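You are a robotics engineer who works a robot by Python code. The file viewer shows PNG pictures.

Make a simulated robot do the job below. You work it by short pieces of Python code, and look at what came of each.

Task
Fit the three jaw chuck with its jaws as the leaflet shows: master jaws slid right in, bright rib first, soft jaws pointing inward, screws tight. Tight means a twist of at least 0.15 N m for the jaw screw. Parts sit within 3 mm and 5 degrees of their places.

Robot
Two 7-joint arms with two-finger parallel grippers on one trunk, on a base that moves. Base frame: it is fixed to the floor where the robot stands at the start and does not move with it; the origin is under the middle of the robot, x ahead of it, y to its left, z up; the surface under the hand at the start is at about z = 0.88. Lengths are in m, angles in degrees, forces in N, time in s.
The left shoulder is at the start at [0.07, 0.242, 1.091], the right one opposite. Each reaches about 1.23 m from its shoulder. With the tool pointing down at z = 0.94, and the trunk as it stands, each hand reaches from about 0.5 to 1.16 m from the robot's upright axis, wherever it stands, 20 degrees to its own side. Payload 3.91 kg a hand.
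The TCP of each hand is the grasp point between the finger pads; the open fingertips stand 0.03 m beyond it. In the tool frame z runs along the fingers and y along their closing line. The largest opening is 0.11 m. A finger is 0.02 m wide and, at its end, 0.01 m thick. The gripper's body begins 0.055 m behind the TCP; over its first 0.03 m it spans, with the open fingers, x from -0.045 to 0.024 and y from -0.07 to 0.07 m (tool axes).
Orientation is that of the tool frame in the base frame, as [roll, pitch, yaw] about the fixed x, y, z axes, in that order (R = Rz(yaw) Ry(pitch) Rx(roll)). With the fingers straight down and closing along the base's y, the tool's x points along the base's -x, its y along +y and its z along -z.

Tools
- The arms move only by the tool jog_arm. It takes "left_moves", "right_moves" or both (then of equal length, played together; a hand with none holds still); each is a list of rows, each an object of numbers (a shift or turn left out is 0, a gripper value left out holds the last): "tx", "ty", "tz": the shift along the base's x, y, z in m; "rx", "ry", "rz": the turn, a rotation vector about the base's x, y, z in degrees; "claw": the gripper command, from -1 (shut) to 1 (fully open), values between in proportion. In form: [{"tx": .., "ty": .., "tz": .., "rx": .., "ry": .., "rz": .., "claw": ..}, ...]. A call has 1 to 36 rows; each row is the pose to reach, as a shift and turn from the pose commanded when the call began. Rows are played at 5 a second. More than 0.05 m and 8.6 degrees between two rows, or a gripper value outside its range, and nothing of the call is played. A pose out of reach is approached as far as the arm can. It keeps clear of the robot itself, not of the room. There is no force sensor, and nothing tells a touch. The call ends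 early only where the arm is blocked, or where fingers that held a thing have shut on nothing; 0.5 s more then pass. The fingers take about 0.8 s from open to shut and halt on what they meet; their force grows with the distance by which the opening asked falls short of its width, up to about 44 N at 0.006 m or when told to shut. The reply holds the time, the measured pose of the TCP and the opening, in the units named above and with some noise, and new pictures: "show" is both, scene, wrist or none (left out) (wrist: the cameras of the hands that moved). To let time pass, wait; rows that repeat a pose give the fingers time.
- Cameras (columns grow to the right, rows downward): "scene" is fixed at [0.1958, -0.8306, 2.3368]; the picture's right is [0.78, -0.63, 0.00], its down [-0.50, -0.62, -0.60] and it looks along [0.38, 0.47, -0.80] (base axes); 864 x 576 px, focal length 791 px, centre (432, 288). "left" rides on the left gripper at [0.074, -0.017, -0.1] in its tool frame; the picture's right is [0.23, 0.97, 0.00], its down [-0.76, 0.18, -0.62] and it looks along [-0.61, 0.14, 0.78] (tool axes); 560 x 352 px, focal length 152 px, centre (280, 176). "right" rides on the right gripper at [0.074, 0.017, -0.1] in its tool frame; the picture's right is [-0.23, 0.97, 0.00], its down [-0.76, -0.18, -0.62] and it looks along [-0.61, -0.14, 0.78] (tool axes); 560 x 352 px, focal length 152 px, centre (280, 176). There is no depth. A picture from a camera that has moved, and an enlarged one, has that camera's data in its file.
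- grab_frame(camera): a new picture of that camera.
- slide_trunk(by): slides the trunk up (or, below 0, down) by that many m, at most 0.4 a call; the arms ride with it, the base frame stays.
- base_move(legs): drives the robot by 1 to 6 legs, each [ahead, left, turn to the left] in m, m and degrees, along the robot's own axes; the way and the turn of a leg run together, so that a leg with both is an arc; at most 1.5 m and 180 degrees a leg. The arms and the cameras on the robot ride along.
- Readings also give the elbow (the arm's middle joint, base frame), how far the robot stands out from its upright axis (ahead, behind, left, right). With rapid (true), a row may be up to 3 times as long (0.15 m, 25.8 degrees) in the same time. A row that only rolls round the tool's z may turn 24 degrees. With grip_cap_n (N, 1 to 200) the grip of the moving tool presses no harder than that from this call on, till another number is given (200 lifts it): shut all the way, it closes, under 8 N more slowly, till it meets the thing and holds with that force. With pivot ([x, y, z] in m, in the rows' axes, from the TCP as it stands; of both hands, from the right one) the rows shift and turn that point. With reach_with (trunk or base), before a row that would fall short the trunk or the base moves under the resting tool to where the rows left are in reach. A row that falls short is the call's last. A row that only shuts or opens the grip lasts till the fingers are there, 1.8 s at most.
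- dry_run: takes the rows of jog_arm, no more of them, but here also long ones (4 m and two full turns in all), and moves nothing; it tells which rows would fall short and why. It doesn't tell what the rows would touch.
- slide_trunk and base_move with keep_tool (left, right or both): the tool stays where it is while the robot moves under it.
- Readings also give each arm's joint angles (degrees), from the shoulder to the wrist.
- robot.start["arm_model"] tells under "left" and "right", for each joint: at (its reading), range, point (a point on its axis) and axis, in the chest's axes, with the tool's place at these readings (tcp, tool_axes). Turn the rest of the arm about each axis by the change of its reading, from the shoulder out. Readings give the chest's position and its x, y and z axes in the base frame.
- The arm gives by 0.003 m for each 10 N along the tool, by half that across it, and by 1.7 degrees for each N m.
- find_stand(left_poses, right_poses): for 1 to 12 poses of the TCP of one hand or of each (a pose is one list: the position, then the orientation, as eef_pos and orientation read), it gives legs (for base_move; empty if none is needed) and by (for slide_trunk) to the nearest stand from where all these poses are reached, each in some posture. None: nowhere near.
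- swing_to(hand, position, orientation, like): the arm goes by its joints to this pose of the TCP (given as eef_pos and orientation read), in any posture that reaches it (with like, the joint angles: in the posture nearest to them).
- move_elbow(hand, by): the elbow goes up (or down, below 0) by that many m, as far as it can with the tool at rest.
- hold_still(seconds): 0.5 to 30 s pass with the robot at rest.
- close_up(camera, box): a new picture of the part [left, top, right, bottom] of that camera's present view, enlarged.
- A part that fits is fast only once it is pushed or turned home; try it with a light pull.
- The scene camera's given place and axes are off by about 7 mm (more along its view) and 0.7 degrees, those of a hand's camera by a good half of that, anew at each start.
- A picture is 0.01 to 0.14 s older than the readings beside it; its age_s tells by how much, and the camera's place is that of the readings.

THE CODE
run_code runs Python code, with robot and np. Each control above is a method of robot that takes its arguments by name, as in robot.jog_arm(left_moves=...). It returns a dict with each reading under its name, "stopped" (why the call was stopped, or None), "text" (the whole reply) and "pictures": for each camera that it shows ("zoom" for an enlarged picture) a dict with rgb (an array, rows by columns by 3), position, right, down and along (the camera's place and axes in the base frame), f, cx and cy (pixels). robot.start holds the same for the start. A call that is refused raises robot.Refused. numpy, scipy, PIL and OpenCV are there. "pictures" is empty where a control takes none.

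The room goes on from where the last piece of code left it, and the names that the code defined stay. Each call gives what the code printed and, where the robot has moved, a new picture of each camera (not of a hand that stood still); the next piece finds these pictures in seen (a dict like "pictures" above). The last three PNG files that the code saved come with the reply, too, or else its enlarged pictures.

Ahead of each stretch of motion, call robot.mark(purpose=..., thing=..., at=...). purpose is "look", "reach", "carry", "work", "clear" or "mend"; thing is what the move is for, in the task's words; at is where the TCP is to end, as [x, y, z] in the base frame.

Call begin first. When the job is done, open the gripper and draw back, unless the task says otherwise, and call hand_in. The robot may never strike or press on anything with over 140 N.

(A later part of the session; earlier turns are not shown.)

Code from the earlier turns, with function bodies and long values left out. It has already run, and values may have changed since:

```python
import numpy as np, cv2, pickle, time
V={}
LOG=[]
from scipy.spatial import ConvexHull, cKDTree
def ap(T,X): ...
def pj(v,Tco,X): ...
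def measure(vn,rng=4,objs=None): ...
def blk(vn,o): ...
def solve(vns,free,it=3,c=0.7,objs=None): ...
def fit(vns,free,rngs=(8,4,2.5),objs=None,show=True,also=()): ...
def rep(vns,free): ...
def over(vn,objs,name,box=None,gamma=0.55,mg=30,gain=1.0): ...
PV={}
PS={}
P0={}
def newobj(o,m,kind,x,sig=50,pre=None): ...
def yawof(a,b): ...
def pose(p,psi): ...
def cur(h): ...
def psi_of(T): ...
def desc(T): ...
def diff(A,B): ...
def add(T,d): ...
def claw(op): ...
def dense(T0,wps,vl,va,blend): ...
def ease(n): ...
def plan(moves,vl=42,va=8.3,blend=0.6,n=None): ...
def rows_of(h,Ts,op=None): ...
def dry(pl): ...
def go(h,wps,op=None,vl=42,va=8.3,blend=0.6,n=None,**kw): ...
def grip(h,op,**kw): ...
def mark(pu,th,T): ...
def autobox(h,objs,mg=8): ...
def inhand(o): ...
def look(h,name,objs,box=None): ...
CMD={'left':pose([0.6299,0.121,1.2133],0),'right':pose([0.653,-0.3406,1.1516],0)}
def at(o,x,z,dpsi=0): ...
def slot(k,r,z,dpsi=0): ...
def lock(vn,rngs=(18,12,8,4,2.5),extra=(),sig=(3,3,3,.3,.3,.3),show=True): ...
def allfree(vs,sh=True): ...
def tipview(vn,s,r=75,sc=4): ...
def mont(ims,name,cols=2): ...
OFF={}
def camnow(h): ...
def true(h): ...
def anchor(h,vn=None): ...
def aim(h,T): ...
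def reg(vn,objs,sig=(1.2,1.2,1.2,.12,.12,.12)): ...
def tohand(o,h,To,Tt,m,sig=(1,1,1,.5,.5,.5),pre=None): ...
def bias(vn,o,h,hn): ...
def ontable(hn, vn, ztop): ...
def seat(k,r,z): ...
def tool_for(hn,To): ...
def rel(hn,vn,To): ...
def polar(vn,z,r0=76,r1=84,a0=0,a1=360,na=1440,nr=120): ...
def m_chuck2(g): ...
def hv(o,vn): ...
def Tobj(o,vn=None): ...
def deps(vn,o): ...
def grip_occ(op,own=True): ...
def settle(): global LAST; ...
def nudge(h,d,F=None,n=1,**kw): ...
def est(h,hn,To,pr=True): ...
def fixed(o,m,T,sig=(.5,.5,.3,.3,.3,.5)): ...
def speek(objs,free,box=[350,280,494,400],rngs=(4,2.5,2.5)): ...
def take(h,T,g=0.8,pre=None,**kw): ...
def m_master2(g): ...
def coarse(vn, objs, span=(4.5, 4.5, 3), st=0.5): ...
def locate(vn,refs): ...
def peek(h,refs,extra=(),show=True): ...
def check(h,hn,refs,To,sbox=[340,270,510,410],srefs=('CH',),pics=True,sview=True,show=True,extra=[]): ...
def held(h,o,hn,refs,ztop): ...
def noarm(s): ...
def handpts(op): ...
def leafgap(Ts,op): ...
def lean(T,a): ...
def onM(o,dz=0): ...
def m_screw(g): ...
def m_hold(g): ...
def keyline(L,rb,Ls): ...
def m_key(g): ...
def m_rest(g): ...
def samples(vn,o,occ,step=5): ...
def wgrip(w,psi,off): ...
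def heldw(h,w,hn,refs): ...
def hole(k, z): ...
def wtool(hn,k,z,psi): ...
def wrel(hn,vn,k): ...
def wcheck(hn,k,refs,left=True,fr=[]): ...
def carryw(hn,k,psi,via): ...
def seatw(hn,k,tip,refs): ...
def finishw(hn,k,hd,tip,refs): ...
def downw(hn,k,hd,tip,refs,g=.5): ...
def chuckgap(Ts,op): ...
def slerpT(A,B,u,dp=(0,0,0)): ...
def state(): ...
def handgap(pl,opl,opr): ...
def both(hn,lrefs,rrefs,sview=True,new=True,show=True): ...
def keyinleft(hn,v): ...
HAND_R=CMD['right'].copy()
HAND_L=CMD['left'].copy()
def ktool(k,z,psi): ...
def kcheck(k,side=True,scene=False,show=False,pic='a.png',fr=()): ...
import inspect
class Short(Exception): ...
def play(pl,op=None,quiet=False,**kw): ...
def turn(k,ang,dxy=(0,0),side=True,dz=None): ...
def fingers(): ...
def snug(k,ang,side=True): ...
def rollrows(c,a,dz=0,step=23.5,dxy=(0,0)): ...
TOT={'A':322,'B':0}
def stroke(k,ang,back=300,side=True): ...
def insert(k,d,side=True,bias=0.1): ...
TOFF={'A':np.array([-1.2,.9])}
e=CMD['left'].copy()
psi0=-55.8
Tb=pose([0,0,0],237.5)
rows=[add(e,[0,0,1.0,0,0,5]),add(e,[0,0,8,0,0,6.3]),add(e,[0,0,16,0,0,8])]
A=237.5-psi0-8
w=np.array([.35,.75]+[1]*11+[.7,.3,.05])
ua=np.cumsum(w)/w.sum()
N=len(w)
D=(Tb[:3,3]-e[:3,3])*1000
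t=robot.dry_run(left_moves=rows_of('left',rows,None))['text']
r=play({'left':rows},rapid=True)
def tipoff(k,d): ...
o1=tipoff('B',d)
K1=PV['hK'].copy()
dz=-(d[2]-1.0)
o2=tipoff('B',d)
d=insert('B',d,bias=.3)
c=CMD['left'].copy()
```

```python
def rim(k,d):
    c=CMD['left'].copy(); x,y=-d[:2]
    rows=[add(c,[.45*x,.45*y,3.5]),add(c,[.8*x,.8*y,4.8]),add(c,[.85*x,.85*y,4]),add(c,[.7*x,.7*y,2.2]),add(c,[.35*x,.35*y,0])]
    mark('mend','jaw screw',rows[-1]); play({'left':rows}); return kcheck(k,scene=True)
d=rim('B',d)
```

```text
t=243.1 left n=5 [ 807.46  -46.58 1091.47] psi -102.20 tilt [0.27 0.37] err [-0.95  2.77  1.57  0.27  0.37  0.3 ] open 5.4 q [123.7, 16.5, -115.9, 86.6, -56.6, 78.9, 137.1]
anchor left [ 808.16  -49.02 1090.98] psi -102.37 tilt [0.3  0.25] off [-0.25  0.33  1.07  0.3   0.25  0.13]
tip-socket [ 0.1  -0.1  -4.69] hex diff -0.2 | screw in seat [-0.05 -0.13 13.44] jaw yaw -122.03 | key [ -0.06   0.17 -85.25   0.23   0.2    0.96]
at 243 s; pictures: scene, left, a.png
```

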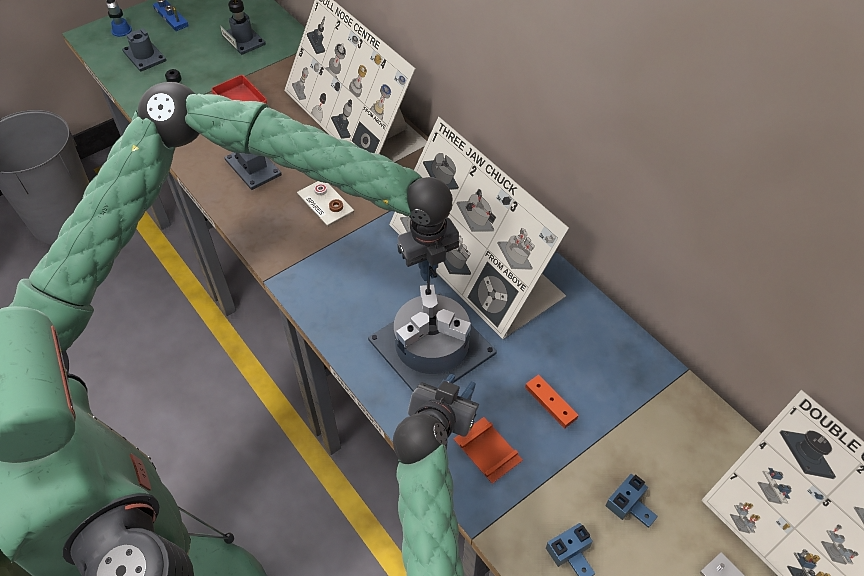

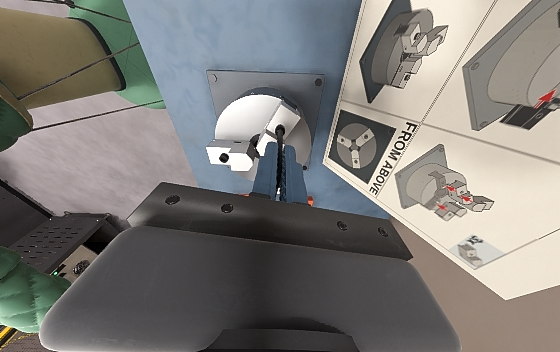

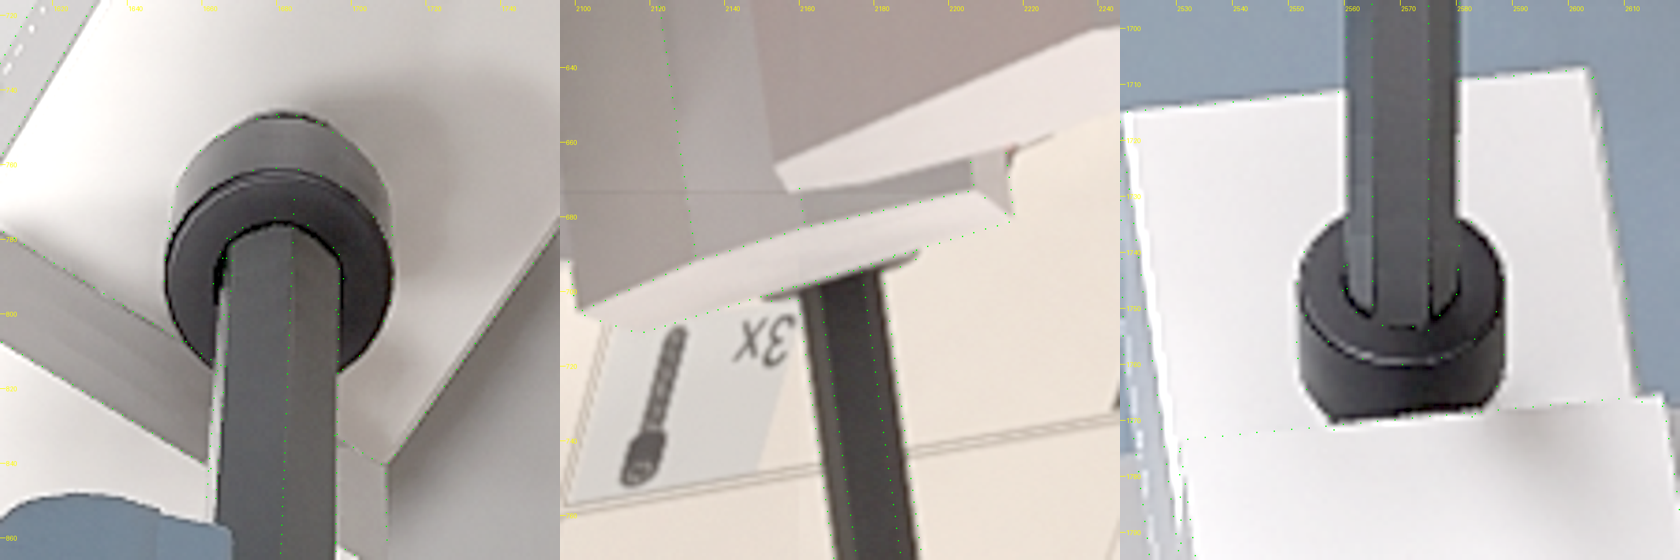

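```python
TOFF['B']=np.array([-1.05,.8])
def insert(k,d,side=True,bias=0.1):
    c=CMD['left'].copy(); tipcmd=(c@inhand('hK'))[:2,3]*1000; sock=Tobj('W'+k)[:2,3]*1000
    now=sock+d[:2]-tipcmd; off=.9*TOFF[k]+.1*now; e=sock-off-tipcmd
    inw=seat('ACB'.index(k),55,33.6)[:2,0]*bias
    print('tip off now',np.round(now,2),'insert shift',np.round(e,2)); assert np.hypot(*e)<1.2
    zs=[-max(d[2]-.5,.2),-(d[2]+.5),-(d[2]+1.3),-(d[2]+3),-(d[2]+5.2)]
    play({'left':[add(c,[e[0]+b*inw[0],e[1]+b*inw[1],z]) for z,b in zip(zs,(0,0,0,0,1))]})
    d=kcheck(k,side=side,scene=True); globals()['DL']=d; assert d[2]<-4, 'not in'
    return d
for i in range(2):
    d=stroke('B',303); d=insert('B',d,bias=.3)
print(TOT)
```

```text
t=249.5 left n=31 [ 807.08  -47.27 1096.81] psi -102.22 tilt [-0.01  0.34] err [-1.33  2.07  0.95 -0.01  0.34  0.27] open 5.4 q [123.9, 16.7, -115.7, 86.5, -56.3, 79.2, 136.9]
anchor left [ 807.83  -48.11 1096.8 ] psi -102.35 tilt [0.1  0.28] off [-0.58  1.23  0.95  0.1   0.28  0.15]
tip-socket [-0.07  0.33  2.1 ] hex diff -0.2 | screw in seat [-0.08 -0.44 12.47] jaw yaw -121.38 | key [ -0.06   0.12 -85.26   0.22   0.21   0.99]
tip off now [-0.99  1.38] insert shift [0.12 0.18]
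t=250.8 left n=5 [ 806.75  -46.95 1089.69] psi -102.34 tilt [0.01 0.17] err [-1.62  2.46  1.14  0.01  0.17  0.16] open 5.4 q [123.6, 16.8, -115.9, 86.9, -56.7, 78.6, 137.0]
anchor left [ 807.7   -48.41 1089.9 ] psi -102.49 tilt [0.04 0.15] off [-0.67  1.01  1.35  0.04  0.15  0.01]
tip-socket [ 0.08 -0.08 -4.71] hex diff -0.4 | screw in seat [-0.06 -0.49 12.38] jaw yaw -121.38 | key [ -0.04   0.15 -85.25   0.23   0.21   0.91]
t=257.3 left n=31 [ 806.74  -46.27 1094.94] psi -102.29 tilt [-0.07  0.27] err [-1.63  3.14  0.45 -0.07  0.27  0.21] open 5.4 q [124.3, 16.6, -116.5, 86.8, -55.9, 78.5, 136.7]
anchor left [ 807.34  -47.5  1094.94] psi -102.39 tilt [0.03 0.19] off [-1.02  1.91  0.45  0.03  0.19  0.11]
tip-socket [-0.54  0.92  1.39] hex diff -0.3 | screw in seat [-0.06 -0.34 11.31] jaw yaw -121.38 | key [ -0.05   0.09 -85.26   0.21   0.26   0.87]
tip off now [-1.31  1.96] insert shift [0.3  0.12]
t=258.6 left n=5 [ 808.32  -47.73 1088.91] psi -102.35 tilt [-0.02  0.48] err [-0.2   1.81  1.01 -0.02  0.48  0.15] open 5.4 q [123.9, 16.4, -116.6, 86.7, -56.0, 78.3, 136.6]
anchor left [ 808.55  -48.54 1088.85] psi -102.50 tilt [0.05 0.41] off [ 0.04  1.    0.95  0.05  0.41 -0.  ]
tip-socket [ 0.15 -0.06 -4.72] hex diff -0.4 | screw in seat [-0.14 -0.16 11.34] jaw yaw -121.42 | key [ -0.07   0.09 -85.25   0.23   0.24   0.84]
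{'A': 1523, 'B': 880}
at 259 s; pictures: scene, a.png
```

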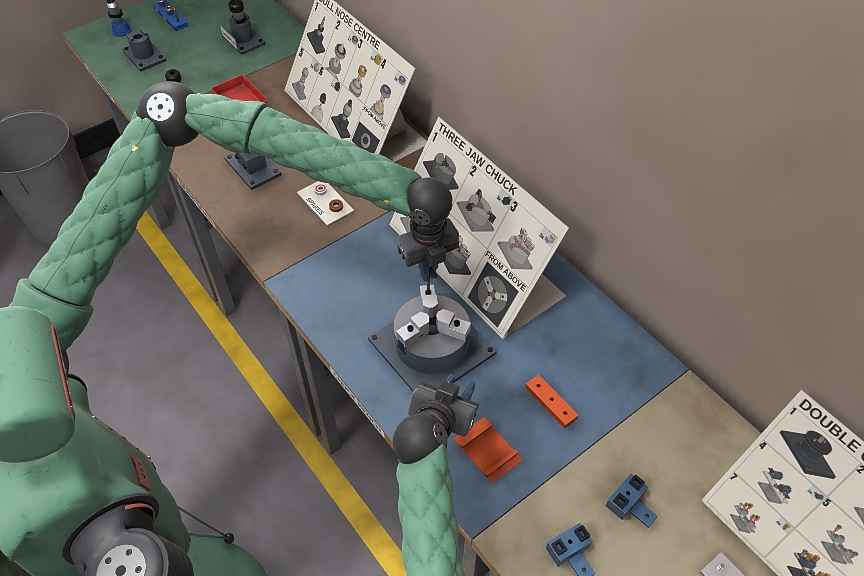

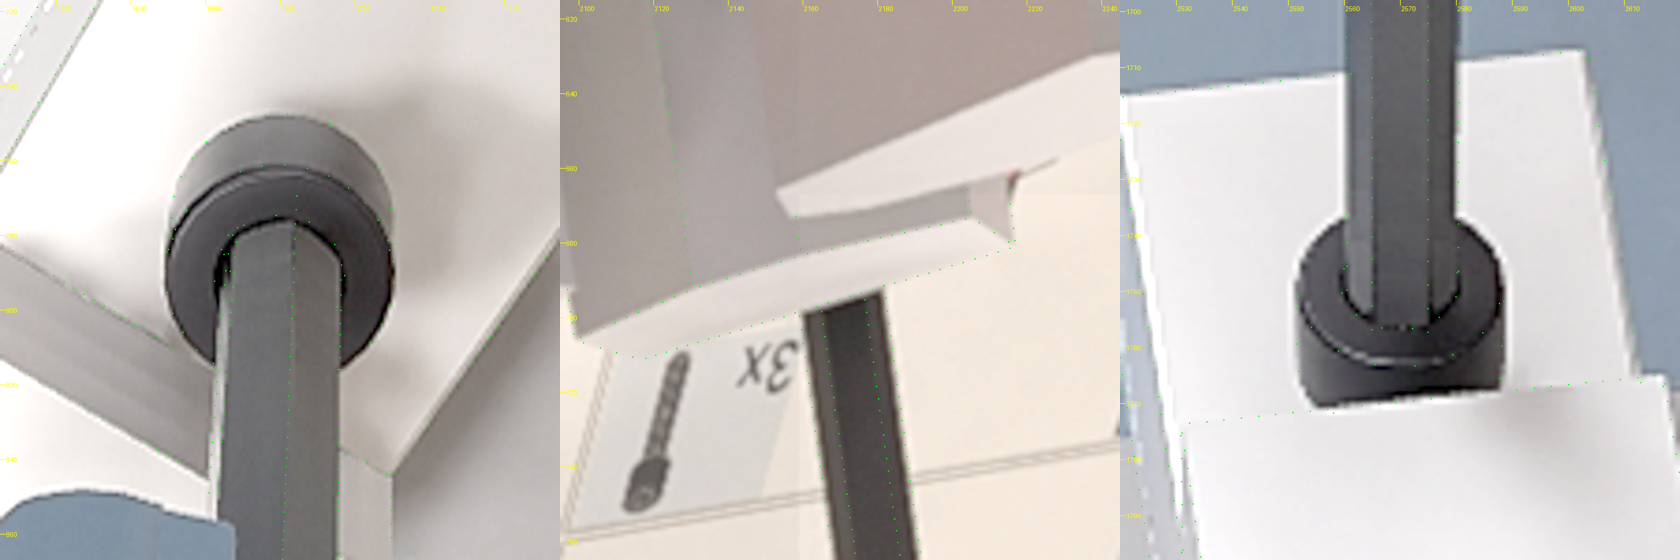

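```python
TOFF['B']=np.array([-1.0,1.05])
for i in range(2):
    d=stroke('B',303); d=insert('B',d,bias=.3)
print(TOT)
```

```text
t=265.2 left n=31 [ 806.25  -48.1  1093.8 ] psi -102.16 tilt [0.07 0.19] err [-2.26  1.44 -0.05  0.07  0.19  0.34] open 5.4 q [124.4, 16.4, -116.6, 86.8, -55.9, 78.5, 136.9]
anchor left [ 807.55  -48.82 1093.59] psi -102.28 tilt [0.17 0.14] off [-0.95  0.72 -0.26  0.17  0.14  0.22]
tip-socket [-0.64  0.    1.03] hex diff -0.3 | screw in seat [-0.1   0.12 10.32] jaw yaw -121.78 | key [ -0.05   0.11 -85.26   0.2    0.22   0.77]
tip off now [-1.16  0.97] insert shift [ 0.49 -0.07]
t=266.6 left n=5 [ 807.62  -47.16 1087.76] psi -102.26 tilt [ 0.06 -0.02] err [-1.23  2.71  0.14  0.06 -0.02  0.24] open 5.4 q [124.1, 16.4, -116.8, 87.1, -56.4, 77.9, 137.0]
anchor left [ 807.79  -48.82 1087.83] psi -102.40 tilt [ 0.16 -0.07] off [-1.06  1.05  0.21  0.16 -0.07  0.1 ]
tip-socket [ 0.07 -0.08 -4.66] hex diff -0.4 | screw in seat [-0.07 -0.01 10.26] jaw yaw -121.75 | key [ -0.04   0.15 -85.26   0.24   0.23   0.83]
t=273.2 left n=31 [ 806.81  -46.82 1093.58] psi -102.20 tilt [ 0.1  -0.03] err [-2.03  3.04  0.02  0.1  -0.03  0.3 ] open 5.4 q [124.1, 16.6, -116.2, 86.8, -56.3, 78.5, 137.0]
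anchor left [ 807.53  -48.48 1093.92] psi -102.31 tilt [ 0.13 -0.  ] off [-1.31  1.38  0.35  0.13 -0.    0.19]
tip-socket [-0.32  0.27  2.46] hex diff -0.3 | screw in seat [-0.01 -0.    9.21] jaw yaw -122.17 | key [ -0.04   0.09 -85.27   0.2    0.23   0.83]
tip off now [-1.3   1.57] insert shift [0.05 0.19]
t=274.6 left n=5 [ 806.68  -47.24 1086.38] psi -102.34 tilt [ 0.02 -0.15] err [-2.06  2.69  0.48  0.02 -0.15  0.16] open 5.4 q [123.8, 16.7, -116.4, 87.2, -56.8, 77.9, 137.2]
anchor left [ 807.63  -48.64 1086.91] psi -102.48 tilt [ 0.08 -0.14] off [-1.1   1.28  1.    0.08 -0.14  0.02]
tip-socket [ 0.08  0.   -4.58] hex diff -0.4 | screw in seat [-0.04 -0.07  9.25] jaw yaw -122.15 | key [ -0.06   0.14 -85.25   0.25   0.22   0.85]
{'A': 1523, 'B': 1480}
at 275 s; pictures: scene, a.png
```

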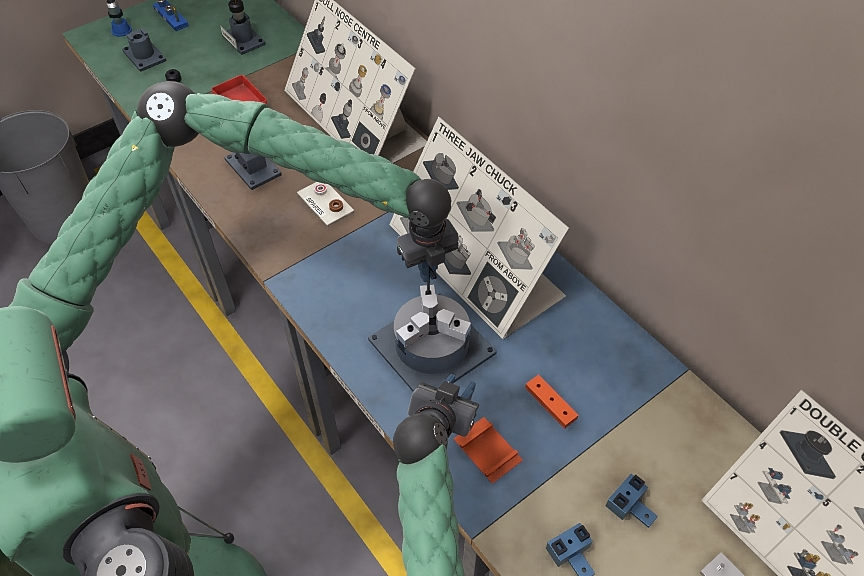

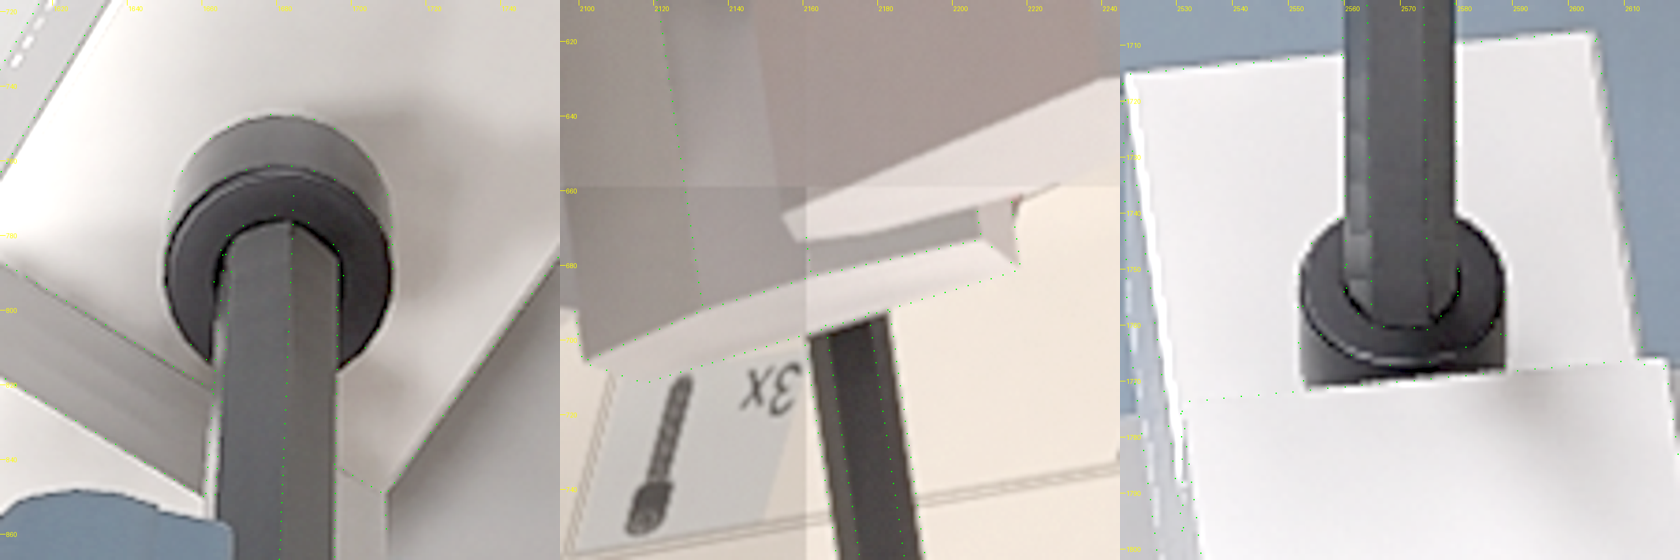

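```python
d=stroke('B',263,back=180); d=insert('B',d,bias=.4); print(TOT)
```

```text
t=279.9 left n=25 [ 806.81  -46.89 1092.94] psi 177.74 tilt [0.23 0.33] err [-2.02  2.88  0.94  0.23  0.33  0.24] open 5.4 q [117.2, 19.1, -106.3, 86.7, -64.2, 85.3, 60.6]
anchor left [ 807.51  -47.7  1092.33] psi 177.56 tilt [0.2  0.24] off [-1.31  2.07  0.34  0.2   0.24  0.06]
tip-socket [-0.84  1.01  1.86] hex diff -0.3 | screw in seat [-0.07  0.04  8.31] jaw yaw -122.11 | key [ -0.03   0.12 -85.18   0.22   0.22   0.95]
tip off now [-1.67  2.36] insert shift [0.24 0.17]
t=281.1 left n=5 [ 806.75  -46.57 1090.14] psi 177.69 tilt [0.5  0.15] err [-2.1   3.37  5.2   0.5   0.15  0.19] open 5.4 q [117.0, 18.9, -106.3, 86.7, -64.5, 85.3, 60.7]
anchor left [ 806.97  -48.2  1090.48] psi 177.51 tilt [0.42 0.16] off [-1.88  1.74  5.54  0.42  0.16  0.01]
tip-socket [-1.3   0.94  0.03] hex diff -0.2 | screw in seat [-0.06  0.05  8.3 ] jaw yaw -122.12 | key [  0.01   0.02 -85.17   0.2    0.19   1.07]
Traceback (most recent call last):
  File "code125", line 1, in <module>
    d=stroke('B',263,back=180); d=insert('B',d,bias=.4); print(TOT)
                                  ~~~~~~^^^^^^^^^^^^^^^
  File "code123", line 9, in insert
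    d=kcheck(k,side=side,scene=True); globals()['DL']=d; assert d[2]<-4, 'not in'
                                                                ^^^^^^^
AssertionError: not in
at 281 s; pictures: scene, left, a.png
```

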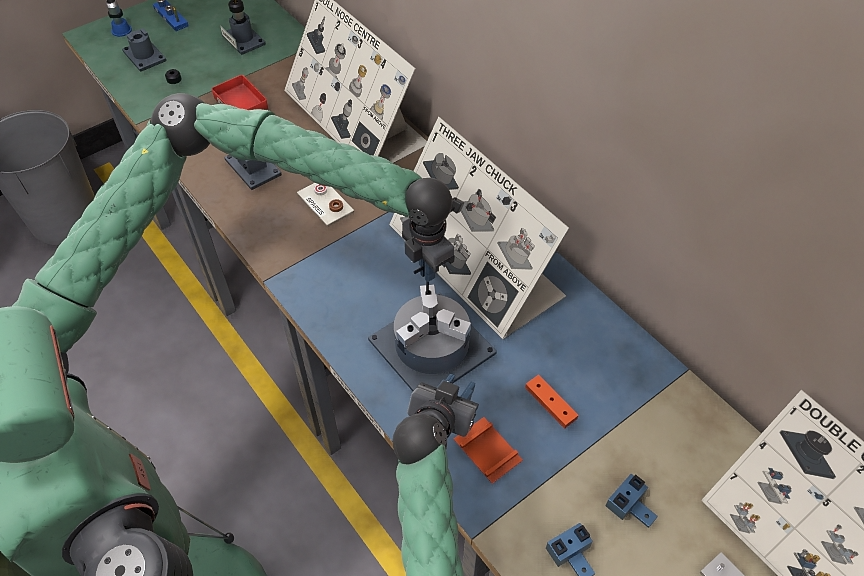

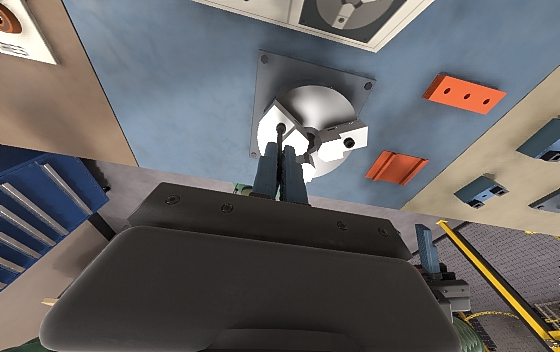

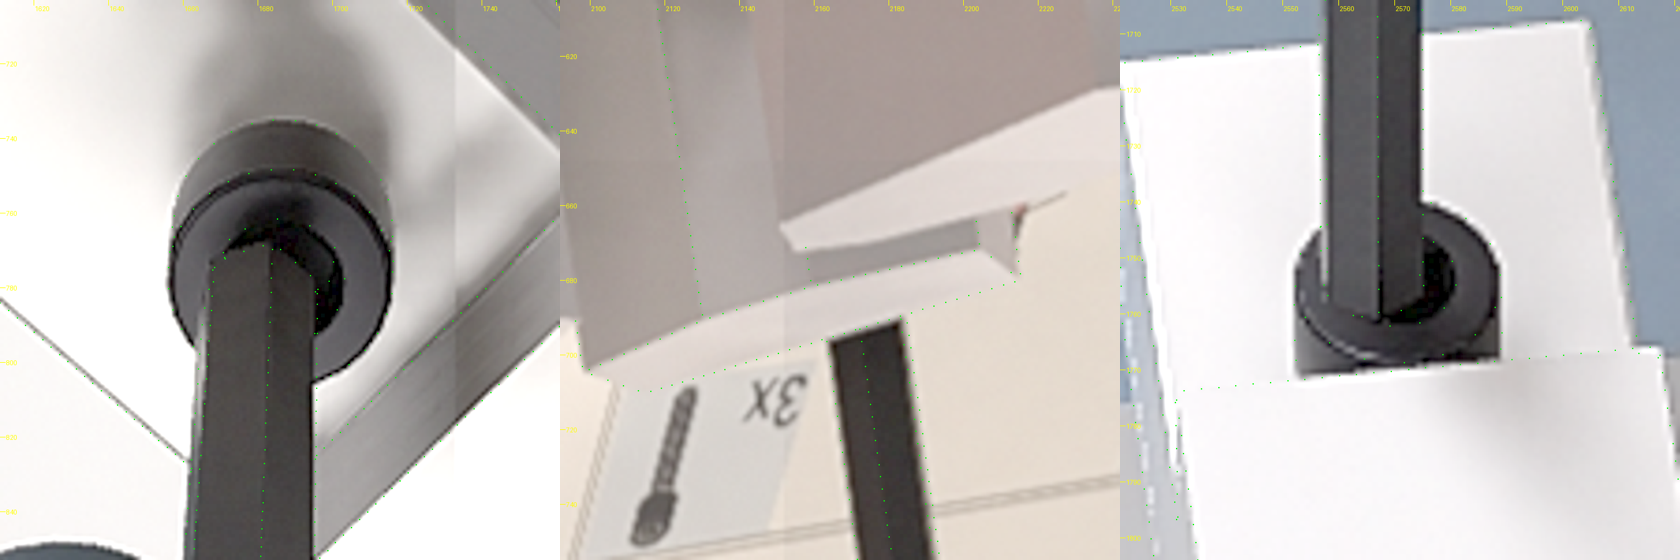

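```python
d=DL; c=CMD['left'].copy(); x,y=-d[:2]
rows=[add(c,[.4*x,.4*y,3.5]),add(c,[.75*x,.75*y,4.7]),add(c,[.85*x,.85*y,4]),add(c,[.8*x,.8*y,2.2]),add(c,[.55*x,.75*y,0])]
mark('mend','jaw screw',rows[-1]); play({'left':rows}); d=kcheck('B',scene=True)
```

```text
t=282.4 left n=5 [ 808.06  -47.5  1086.  ] psi 177.57 tilt [0.42 0.53] err [-1.51  3.14  1.06  0.42  0.53  0.07] open 5.4 q [116.7, 18.8, -106.3, 86.6, -64.5, 85.2, 60.6]
anchor left [ 808.67  -49.48 1085.8 ] psi 177.45 tilt [0.37 0.43] off [-0.9   1.16  0.86  0.37  0.43 -0.05]
tip-socket [-0.15 -0.37 -4.65] hex diff -0.2 | screw in seat [-0.07  0.2   8.3 ] jaw yaw -122.04 | key [  0.02   0.06 -85.17   0.24   0.21   1.11]
at 282 s; pictures: scene, left, a.png
```

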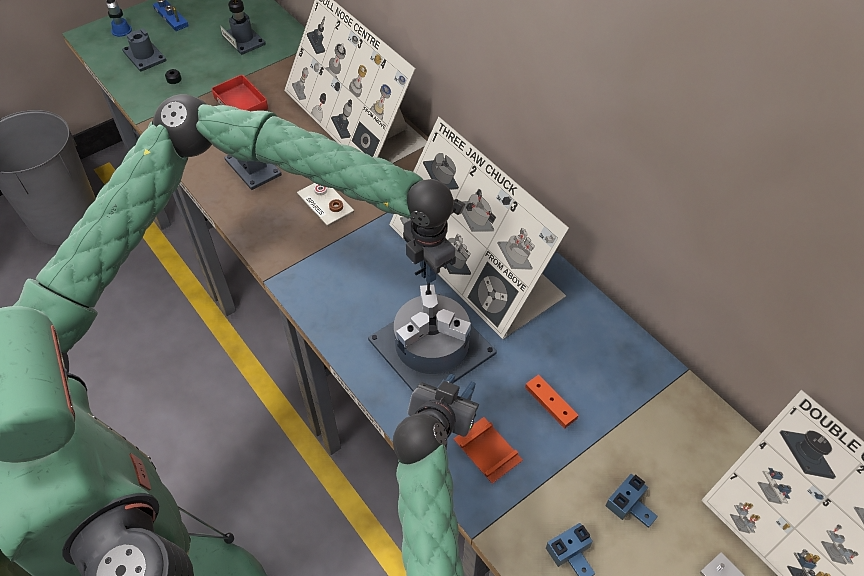

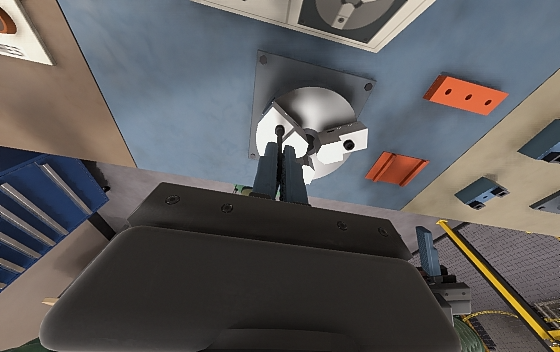

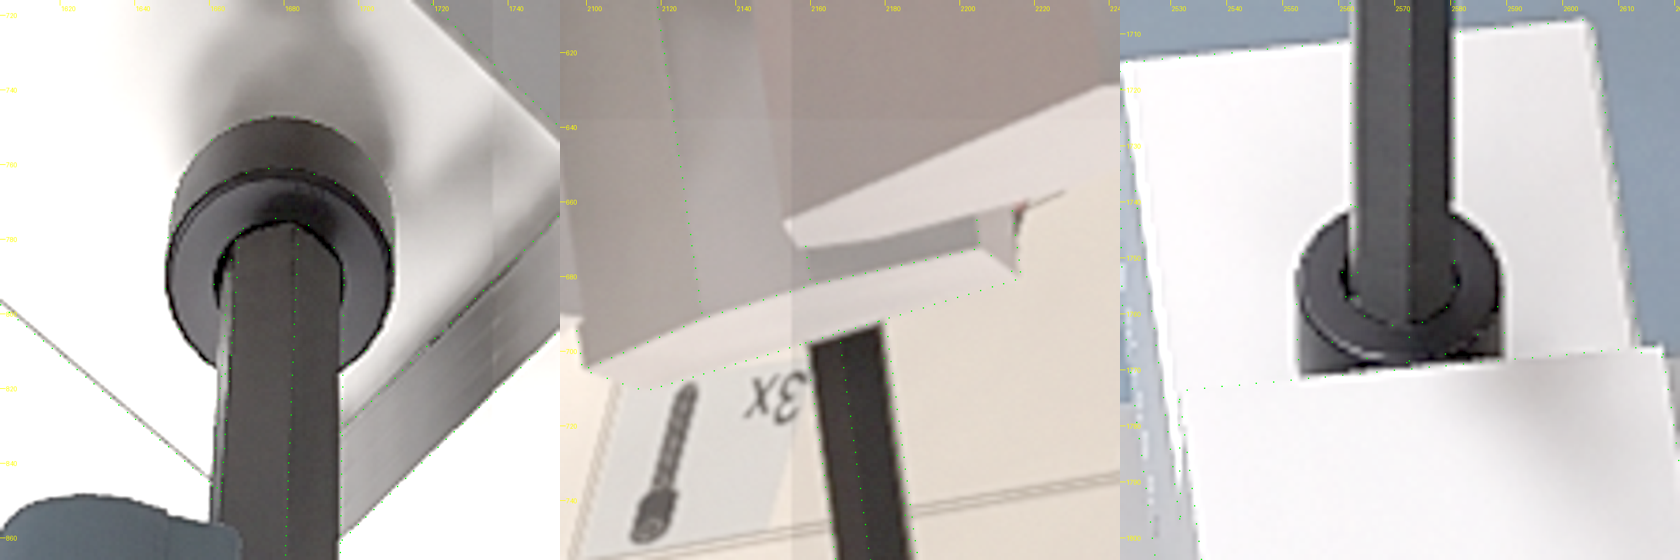

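```python
P0['hK']=PV['hK'].copy(); PS['hK']=np.array([.3,.3,.15,.25,.25,5.]); KY0=PV['hK'][5]
d=turn('B',60,dxy=(-.5,.1)); tot=60
for a in (12,7,5,5,4,4):
    o,lag=snug('B',a); tot+=a; print('>>',tot,o,round(lag,2),round(PV['hK'][5]-KY0,2))
    if lag>.9 or PV['hK'][5]-KY0>2.2 or o>6: break
```

```text
t=283.7 left n=4 [ 807.38  -46.69 1085.96] psi 117.84 tilt [0.24 0.2 ] err [-1.73  3.9   1.23  0.24  0.2   0.34] open 5.4 q [112.1, 20.0, -99.6, 86.9, -69.6, 89.4, 2.9]
anchor left [ 807.85  -49.3  1085.71] psi 117.70 tilt [0.34 0.05] off [-1.26  1.29  0.98  0.34  0.05  0.2 ]
tip-socket [-0.1   0.08 -4.64] hex diff -0.7 | screw in seat [0.17 0.11 8.09] jaw yaw -122.14 | key [  0.06  -0.13 -85.29  -0.03   0.34   0.42]
t=284.6 left n=3 [ 807.53  -47.67 1085.37] psi 106.17 tilt [ 0.65 -0.17] err [-1.58  2.93  0.64  0.65 -0.18  0.67] open 5.4 q [111.2, 20.0, -98.4, 86.9, -70.8, 90.4, -8.4]
anchor left [ 807.8   -49.65 1085.74] psi 106.11 tilt [ 0.52 -0.11] off [-1.31  0.94  1.01  0.52 -0.11  0.61]
tip-socket [-0.   -0.08 -4.48] hex diff 0.7 | screw in seat [0.17 0.02 8.04] jaw yaw -122.16 | key [  0.1    0.06 -85.21   0.15   0.17   1.37]
>> 72 5.4 0.61 0.26
t=285.4 left n=3 [ 806.82  -47.35 1085.76] psi 99.25 tilt [ 0.4  -0.36] err [-2.28  3.24  1.03  0.39 -0.36  0.75] open 5.6 q [110.7, 20.2, -97.6, 87.2, -71.5, 90.7, -14.9]
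anchor left [ 807.66  -49.41 1085.72] psi 99.37 tilt [ 0.33 -0.27] off [-1.45  1.19  0.99  0.33 -0.27  0.87]
tip-socket [ 0.01 -0.17 -4.41] hex diff 1.7 | screw in seat [0.1  0.04 7.98] jaw yaw -122.22 | key [  0.08   0.11 -85.17   0.21   0.14   2.1 ]
>> 79 5.6 0.87 0.98
t=286.2 left n=3 [ 806.95  -47.59 1085.09] psi 94.66 tilt [ 0.2  -0.43] err [-2.16  3.    0.36  0.19 -0.43  1.16] open 5.6 q [110.3, 20.4, -97.0, 87.3, -71.9, 90.9, -19.4]
anchor left [ 807.54  -49.33 1085.7 ] psi 94.58 tilt [ 0.28 -0.32] off [-1.57  1.26  0.97  0.27 -0.33  1.08]
tip-socket [ 0.02 -0.19 -4.45] hex diff 2.5 | screw in seat [0.11 0.03 8.  ] jaw yaw -122.22 | key [  0.06   0.08 -85.17   0.23   0.16   2.73]
>> 84 5.6 1.08 1.61
at 286 s; pictures: scene, left, a.png
```

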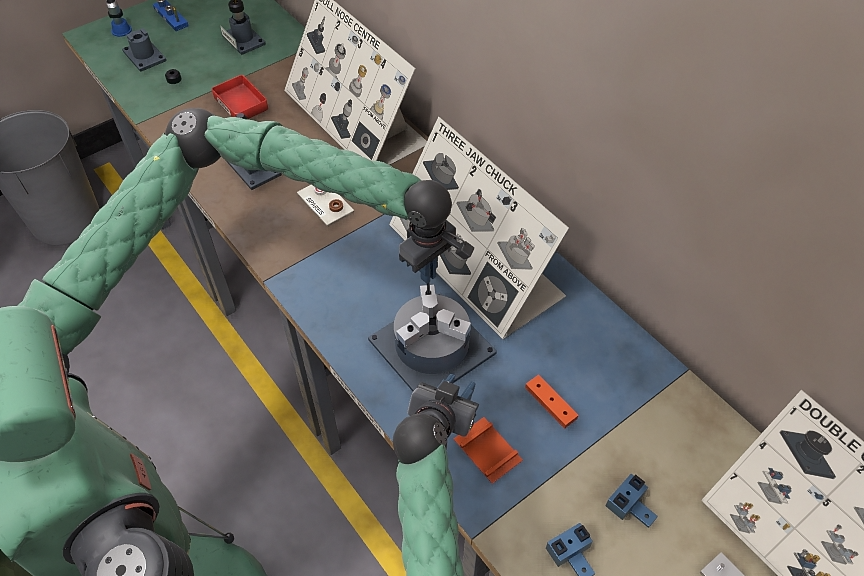

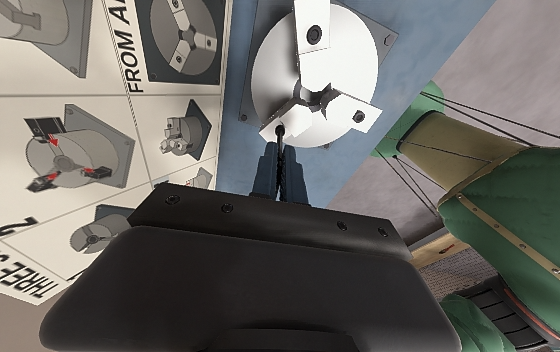

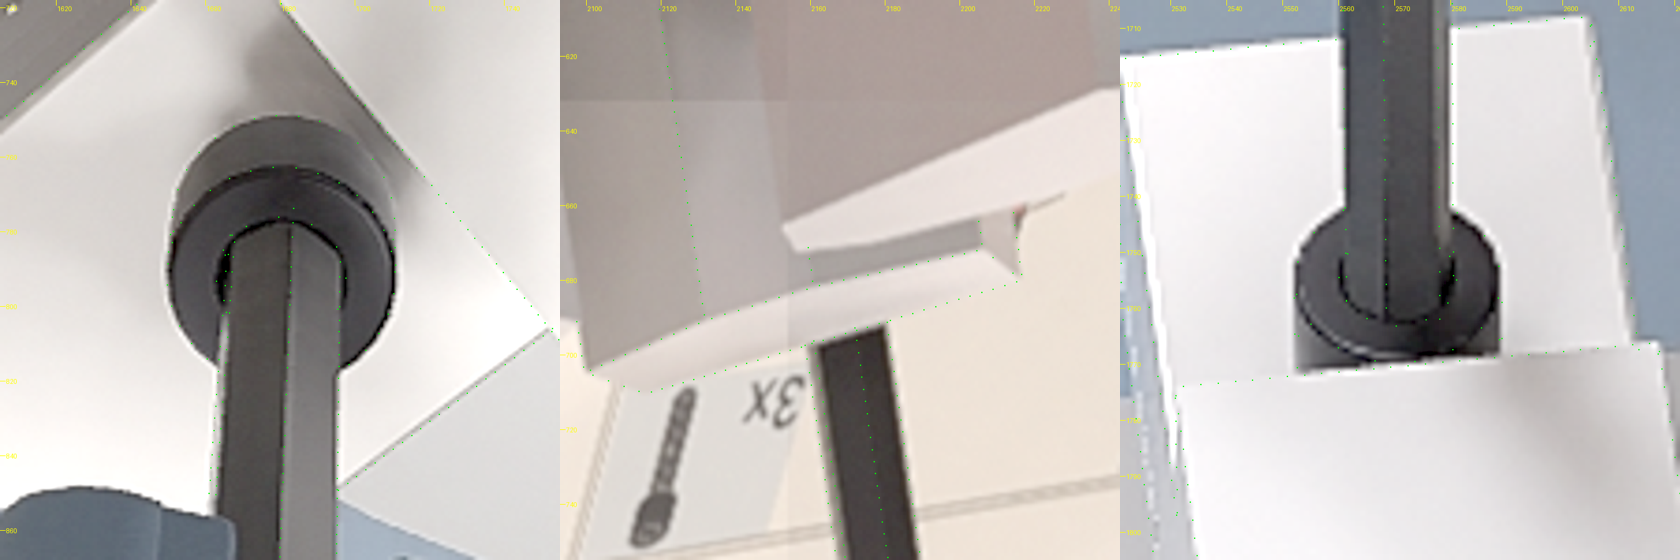

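```python
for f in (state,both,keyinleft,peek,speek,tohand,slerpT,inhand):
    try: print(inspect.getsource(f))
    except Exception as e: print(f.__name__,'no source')
for n_ in ('HAND_L','HAND_R','TKH','KEYCMD','KEYTRUE','Tg','TrH'):
    print(n_,desc(globals()[n_]))
print(desc(CMD['right']),OFF['right'],PV['hKr'],PV['K0'],PV['RE'],PV['shR'],PV['shK'])
for l in LOG:
    if 100<l[0]<127: print(l[0],l[1],desc(l[2]),'|',desc(l[3]),l[4])
```

```text
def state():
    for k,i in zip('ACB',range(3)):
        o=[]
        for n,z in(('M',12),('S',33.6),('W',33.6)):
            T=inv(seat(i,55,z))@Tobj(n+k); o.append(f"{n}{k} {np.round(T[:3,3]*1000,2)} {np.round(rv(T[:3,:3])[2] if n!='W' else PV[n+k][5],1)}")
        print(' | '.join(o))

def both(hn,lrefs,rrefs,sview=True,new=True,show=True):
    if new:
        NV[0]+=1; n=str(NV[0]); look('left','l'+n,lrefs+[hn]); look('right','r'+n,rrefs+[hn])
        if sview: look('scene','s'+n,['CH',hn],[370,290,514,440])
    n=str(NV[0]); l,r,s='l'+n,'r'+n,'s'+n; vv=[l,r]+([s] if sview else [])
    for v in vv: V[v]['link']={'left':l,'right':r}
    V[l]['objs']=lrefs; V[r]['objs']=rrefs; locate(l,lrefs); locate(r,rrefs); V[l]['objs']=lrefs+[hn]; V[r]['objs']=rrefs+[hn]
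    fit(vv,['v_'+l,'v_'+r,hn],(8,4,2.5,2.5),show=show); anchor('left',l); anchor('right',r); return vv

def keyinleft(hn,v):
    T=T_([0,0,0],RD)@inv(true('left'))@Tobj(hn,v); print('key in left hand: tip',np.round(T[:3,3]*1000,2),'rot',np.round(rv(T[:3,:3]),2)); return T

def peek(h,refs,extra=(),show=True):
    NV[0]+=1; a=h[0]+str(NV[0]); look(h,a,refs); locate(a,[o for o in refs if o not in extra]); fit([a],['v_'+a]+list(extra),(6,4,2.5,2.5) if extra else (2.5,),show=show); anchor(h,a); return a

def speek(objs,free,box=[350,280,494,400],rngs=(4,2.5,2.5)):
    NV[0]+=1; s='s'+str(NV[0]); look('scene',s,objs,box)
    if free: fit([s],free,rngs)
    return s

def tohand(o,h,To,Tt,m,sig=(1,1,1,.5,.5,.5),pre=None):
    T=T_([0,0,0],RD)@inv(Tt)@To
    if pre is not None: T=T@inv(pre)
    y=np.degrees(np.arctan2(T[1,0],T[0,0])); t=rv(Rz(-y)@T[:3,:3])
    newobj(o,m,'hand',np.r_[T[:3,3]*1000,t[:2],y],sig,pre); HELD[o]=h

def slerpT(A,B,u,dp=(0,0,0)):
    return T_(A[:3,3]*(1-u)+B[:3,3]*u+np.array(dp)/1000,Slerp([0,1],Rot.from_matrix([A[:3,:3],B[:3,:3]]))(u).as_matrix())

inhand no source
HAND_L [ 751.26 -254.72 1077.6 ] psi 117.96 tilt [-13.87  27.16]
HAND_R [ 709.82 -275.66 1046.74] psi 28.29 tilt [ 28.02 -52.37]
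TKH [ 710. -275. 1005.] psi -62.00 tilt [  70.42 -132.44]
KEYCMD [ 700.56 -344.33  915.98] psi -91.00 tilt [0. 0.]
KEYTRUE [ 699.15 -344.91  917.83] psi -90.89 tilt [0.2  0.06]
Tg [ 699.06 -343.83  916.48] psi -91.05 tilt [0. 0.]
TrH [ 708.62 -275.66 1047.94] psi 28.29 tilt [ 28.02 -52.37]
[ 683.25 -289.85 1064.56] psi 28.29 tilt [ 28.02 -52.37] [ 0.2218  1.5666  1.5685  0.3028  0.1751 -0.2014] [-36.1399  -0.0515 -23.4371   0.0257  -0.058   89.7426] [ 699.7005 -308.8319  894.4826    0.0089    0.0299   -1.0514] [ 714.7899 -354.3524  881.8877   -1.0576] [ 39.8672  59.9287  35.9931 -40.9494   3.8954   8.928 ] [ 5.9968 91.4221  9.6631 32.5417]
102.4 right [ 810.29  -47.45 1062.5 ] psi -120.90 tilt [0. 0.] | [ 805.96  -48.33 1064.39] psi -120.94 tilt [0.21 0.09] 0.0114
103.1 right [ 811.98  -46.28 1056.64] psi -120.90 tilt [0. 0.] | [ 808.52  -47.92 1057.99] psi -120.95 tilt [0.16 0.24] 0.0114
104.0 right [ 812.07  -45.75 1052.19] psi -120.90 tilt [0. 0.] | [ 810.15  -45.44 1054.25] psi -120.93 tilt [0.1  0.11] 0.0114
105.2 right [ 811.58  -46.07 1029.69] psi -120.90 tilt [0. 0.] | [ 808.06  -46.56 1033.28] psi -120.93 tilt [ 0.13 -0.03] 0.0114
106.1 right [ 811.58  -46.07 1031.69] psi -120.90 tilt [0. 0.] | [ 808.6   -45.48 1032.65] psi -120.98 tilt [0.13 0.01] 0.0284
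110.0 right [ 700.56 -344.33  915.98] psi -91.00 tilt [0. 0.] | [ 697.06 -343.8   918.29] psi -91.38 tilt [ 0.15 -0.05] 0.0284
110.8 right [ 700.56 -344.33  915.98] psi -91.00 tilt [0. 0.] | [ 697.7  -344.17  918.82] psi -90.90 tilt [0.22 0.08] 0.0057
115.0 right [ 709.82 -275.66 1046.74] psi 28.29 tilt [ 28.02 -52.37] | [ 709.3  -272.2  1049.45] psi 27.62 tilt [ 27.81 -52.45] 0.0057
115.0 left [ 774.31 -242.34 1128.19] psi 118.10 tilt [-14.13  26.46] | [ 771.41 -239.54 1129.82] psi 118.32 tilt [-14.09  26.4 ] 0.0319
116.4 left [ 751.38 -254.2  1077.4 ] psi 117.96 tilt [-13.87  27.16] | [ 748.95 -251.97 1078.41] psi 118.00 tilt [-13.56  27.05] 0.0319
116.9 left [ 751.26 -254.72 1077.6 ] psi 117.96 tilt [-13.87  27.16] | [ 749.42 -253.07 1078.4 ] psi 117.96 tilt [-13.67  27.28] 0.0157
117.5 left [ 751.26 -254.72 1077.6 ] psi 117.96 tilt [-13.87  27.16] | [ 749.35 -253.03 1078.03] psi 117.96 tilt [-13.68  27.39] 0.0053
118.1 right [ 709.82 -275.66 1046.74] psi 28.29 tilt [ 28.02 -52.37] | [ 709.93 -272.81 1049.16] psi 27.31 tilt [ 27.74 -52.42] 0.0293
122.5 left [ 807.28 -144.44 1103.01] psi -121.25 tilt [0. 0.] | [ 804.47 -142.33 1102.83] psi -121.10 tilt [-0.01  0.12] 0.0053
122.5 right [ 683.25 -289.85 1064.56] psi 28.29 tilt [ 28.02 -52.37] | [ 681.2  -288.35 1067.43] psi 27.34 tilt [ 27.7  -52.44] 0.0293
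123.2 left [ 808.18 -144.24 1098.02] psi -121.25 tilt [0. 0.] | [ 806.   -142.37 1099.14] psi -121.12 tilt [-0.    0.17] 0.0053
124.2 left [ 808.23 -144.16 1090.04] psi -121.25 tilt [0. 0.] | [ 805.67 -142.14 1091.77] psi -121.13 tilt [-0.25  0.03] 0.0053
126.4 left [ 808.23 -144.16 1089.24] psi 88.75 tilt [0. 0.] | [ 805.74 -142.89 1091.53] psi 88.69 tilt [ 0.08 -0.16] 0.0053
at 286 s; pictures: none, as the robot has not moved
```

```python
e=CMD['left'].copy()
e1=add(e,[0,0,1.0,0,0,5]); e2=add(e,[0,0,8,0,0,6.3])
zl=HAND_L[:3,2]; Lpre=add(HAND_L,-zl*24)
CMD['left']=e2; pl=plan({'left':[add(e2,[-2,-5,26,0,0,2]),Lpre,HAND_L]},vl=28,va=7); CMD['left']=e
L=[e1,e2]+pl['left']; N=len(L); R0=CMD['right'].copy()
us=[0]*(N-5)+[.1,.3,.6,.88,1]; Rr=[slerpT(R0,HAND_R,u) for u in us]
keyp=np.array([[0,0,z] for z in np.linspace(.03,.0853,20)])
RP=handpts(.03)
for a,b,g in zip(L,Rr,handgap({'left':L,'right':Rr},.006,.03)):
    K=ap(a,keyp); tip=K[-1]*1000
    print(desc(a),'tip',np.round(tip),'chuck',round(max(np.hypot(tip[0]-779.6,tip[1]+95.7)-82,tip[2]-1012)),'hands',g,'key-right',round(cKDTree(ap(b,RP)).query(K)[0].min()*1000))
print(robot.dry_run(left_moves=rows_of('left',L,None),right_moves=rows_of('right',Rr,None))['text'])
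```

```text
[ 809.11  -50.59 1085.73] psi 98.50 tilt [0. 0.] tip [ 809.  -51. 1000.] chuck -12 hands 172 key-right 229
[ 809.11  -50.59 1092.73] psi 99.80 tilt [0. 0.] tip [ 809.  -51. 1007.] chuck -5 hands 178 key-right 229
[ 808.31  -52.6  1103.16] psi 100.60 tilt [0. 0.] tip [ 808.  -53. 1018.] chuck 6 hands 184 key-right 227
[ 805.53  -62.7  1115.58] psi 102.24 tilt [-0.39  1.13] tip [ 804.  -63. 1030.] chuck 18 hands 191 key-right 216
[ 799.89  -86.63 1115.45] psi 104.37 tilt [-1.7  4.6] tip [ 793.  -89. 1030.] chuck 18 hands 176 key-right 189
[ 793.89 -112.44 1112.72] psi 106.54 tilt [-3.27  8.37] tip [ 781. -117. 1028.] chuck 16 hands 149 key-right 160
[ 787.89 -138.24 1110.  ] psi 108.72 tilt [-4.98 12.07] tip [ 770. -146. 1027.] chuck 15 hands 123 key-right 131
[ 781.89 -164.04 1107.27] psi 110.90 tilt [-6.84 15.7 ] tip [ 759. -174. 1026.] chuck 14 hands 99 key-right 103
[ 775.89 -189.85 1104.54] psi 113.07 tilt [-8.82 19.26] tip [ 748. -203. 1025.] chuck 30 hands 74 key-right 73
[ 769.89 -215.65 1101.82] psi 115.22 tilt [-10.94  22.75] tip [ 737. -231. 1025.] chuck 60 hands 52 key-right 43
[ 763.54 -240.31 1097.92] psi 117.21 tilt [-13.05  25.96] tip [ 727. -259. 1023.] chuck 90 hands 35 key-right 16
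[ 756.07 -252.25 1086.78] psi 117.96 tilt [-13.87  27.16] tip [ 718. -272. 1013.] chuck 105 hands 20 key-right 14
[ 751.26 -254.72 1077.6 ] psi 117.96 tilt [-13.87  27.16] tip [ 713. -274. 1004.] chuck 109 hands 9 key-right 15
every row is in reach
at 286 s; pictures: scene
```

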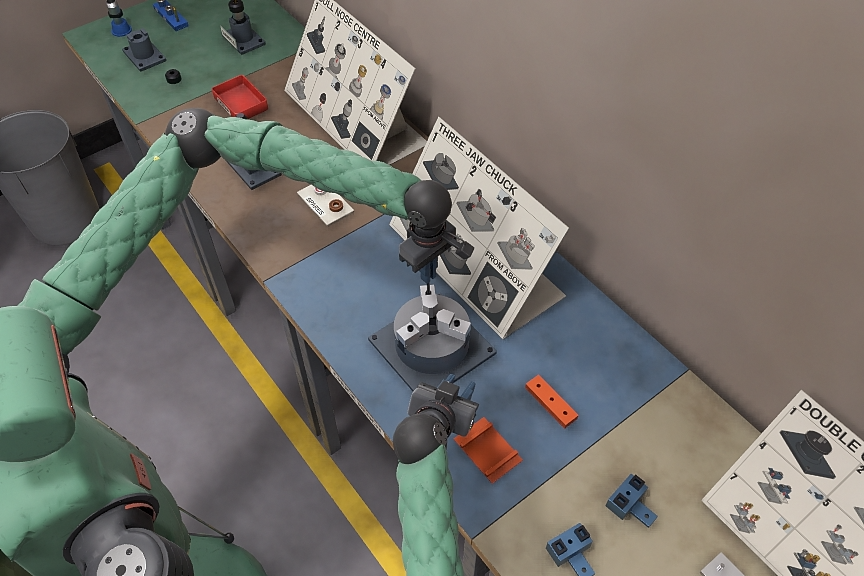

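```python
CMD['left']=e2; pl=plan({'left':[add(e2,[-2,-5,31,0,0,2]),add(HAND_L,-zl*29),add(HAND_L,-zl*3)]},vl=28,va=7); CMD['left']=e
L=[e1,e2]+pl['left']+[HAND_L]; N=len(L)
us=[0]*(N-5)+[.08,.25,.5,.75,.88]; Rr=[slerpT(R0,HAND_R,u) for u in us]
print([round(cKDTree(ap(b,RP)).query(ap(a,keyp))[0].min()*1000) for a,b in zip(L,Rr)])
mark('carry','hex key',HAND_L); play({'left':L,'right':Rr})
P0['hK']=np.array([0,.12,-85.22,.22,.2,1.1]); PV['hK']=P0['hK'].copy(); PS['hK']=np.array([.2,.2,.15,.2,.2,.7])
print([(v,V[v]['objs']) for v in V if 'hKr' in V[v]['objs']][-6:])
```

```text
[229, 229, 227, 219, 193, 163, 133, 104, 77, 50, 27, 18, 14, 14]
t=289.4 left n=14 [ 748.71 -252.13 1078.99] psi 118.25 tilt [-13.55  27.17] err [-2.55  2.59  1.39  0.47  0.08  0.28] open 5.3 q [103.1, 3.8, -91.1, 70.8, -47.6, 91.2, 7.0]
t=289.4 right n=14 [ 705.14 -276.96 1051.19] psi 27.41 tilt [ 27.74 -52.54] err [-1.5   0.4   2.32  0.3   0.14 -0.33] open 29.3 q [100.4, 73.6, -92.4, 131.4, -121.1, 44.6, -134.6]
[('r76', ['CH', 'MC', 'SA', 'SC', 'HO', 'hKr']), ('s76', ['CH', 'hKr']), ('l77', ['CH', 'RE', 'MC', 'hKr']), ('r77', ['CH', 'MC', 'SA', 'SC', 'HO', 'hKr']), ('l78', ['CH', 'RE', 'MC', 'hKr']), ('r78', ['CH', 'MC', 'SA', 'SC', 'HO', 'hKr'])]
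at 289 s; pictures: scene, right, left
```

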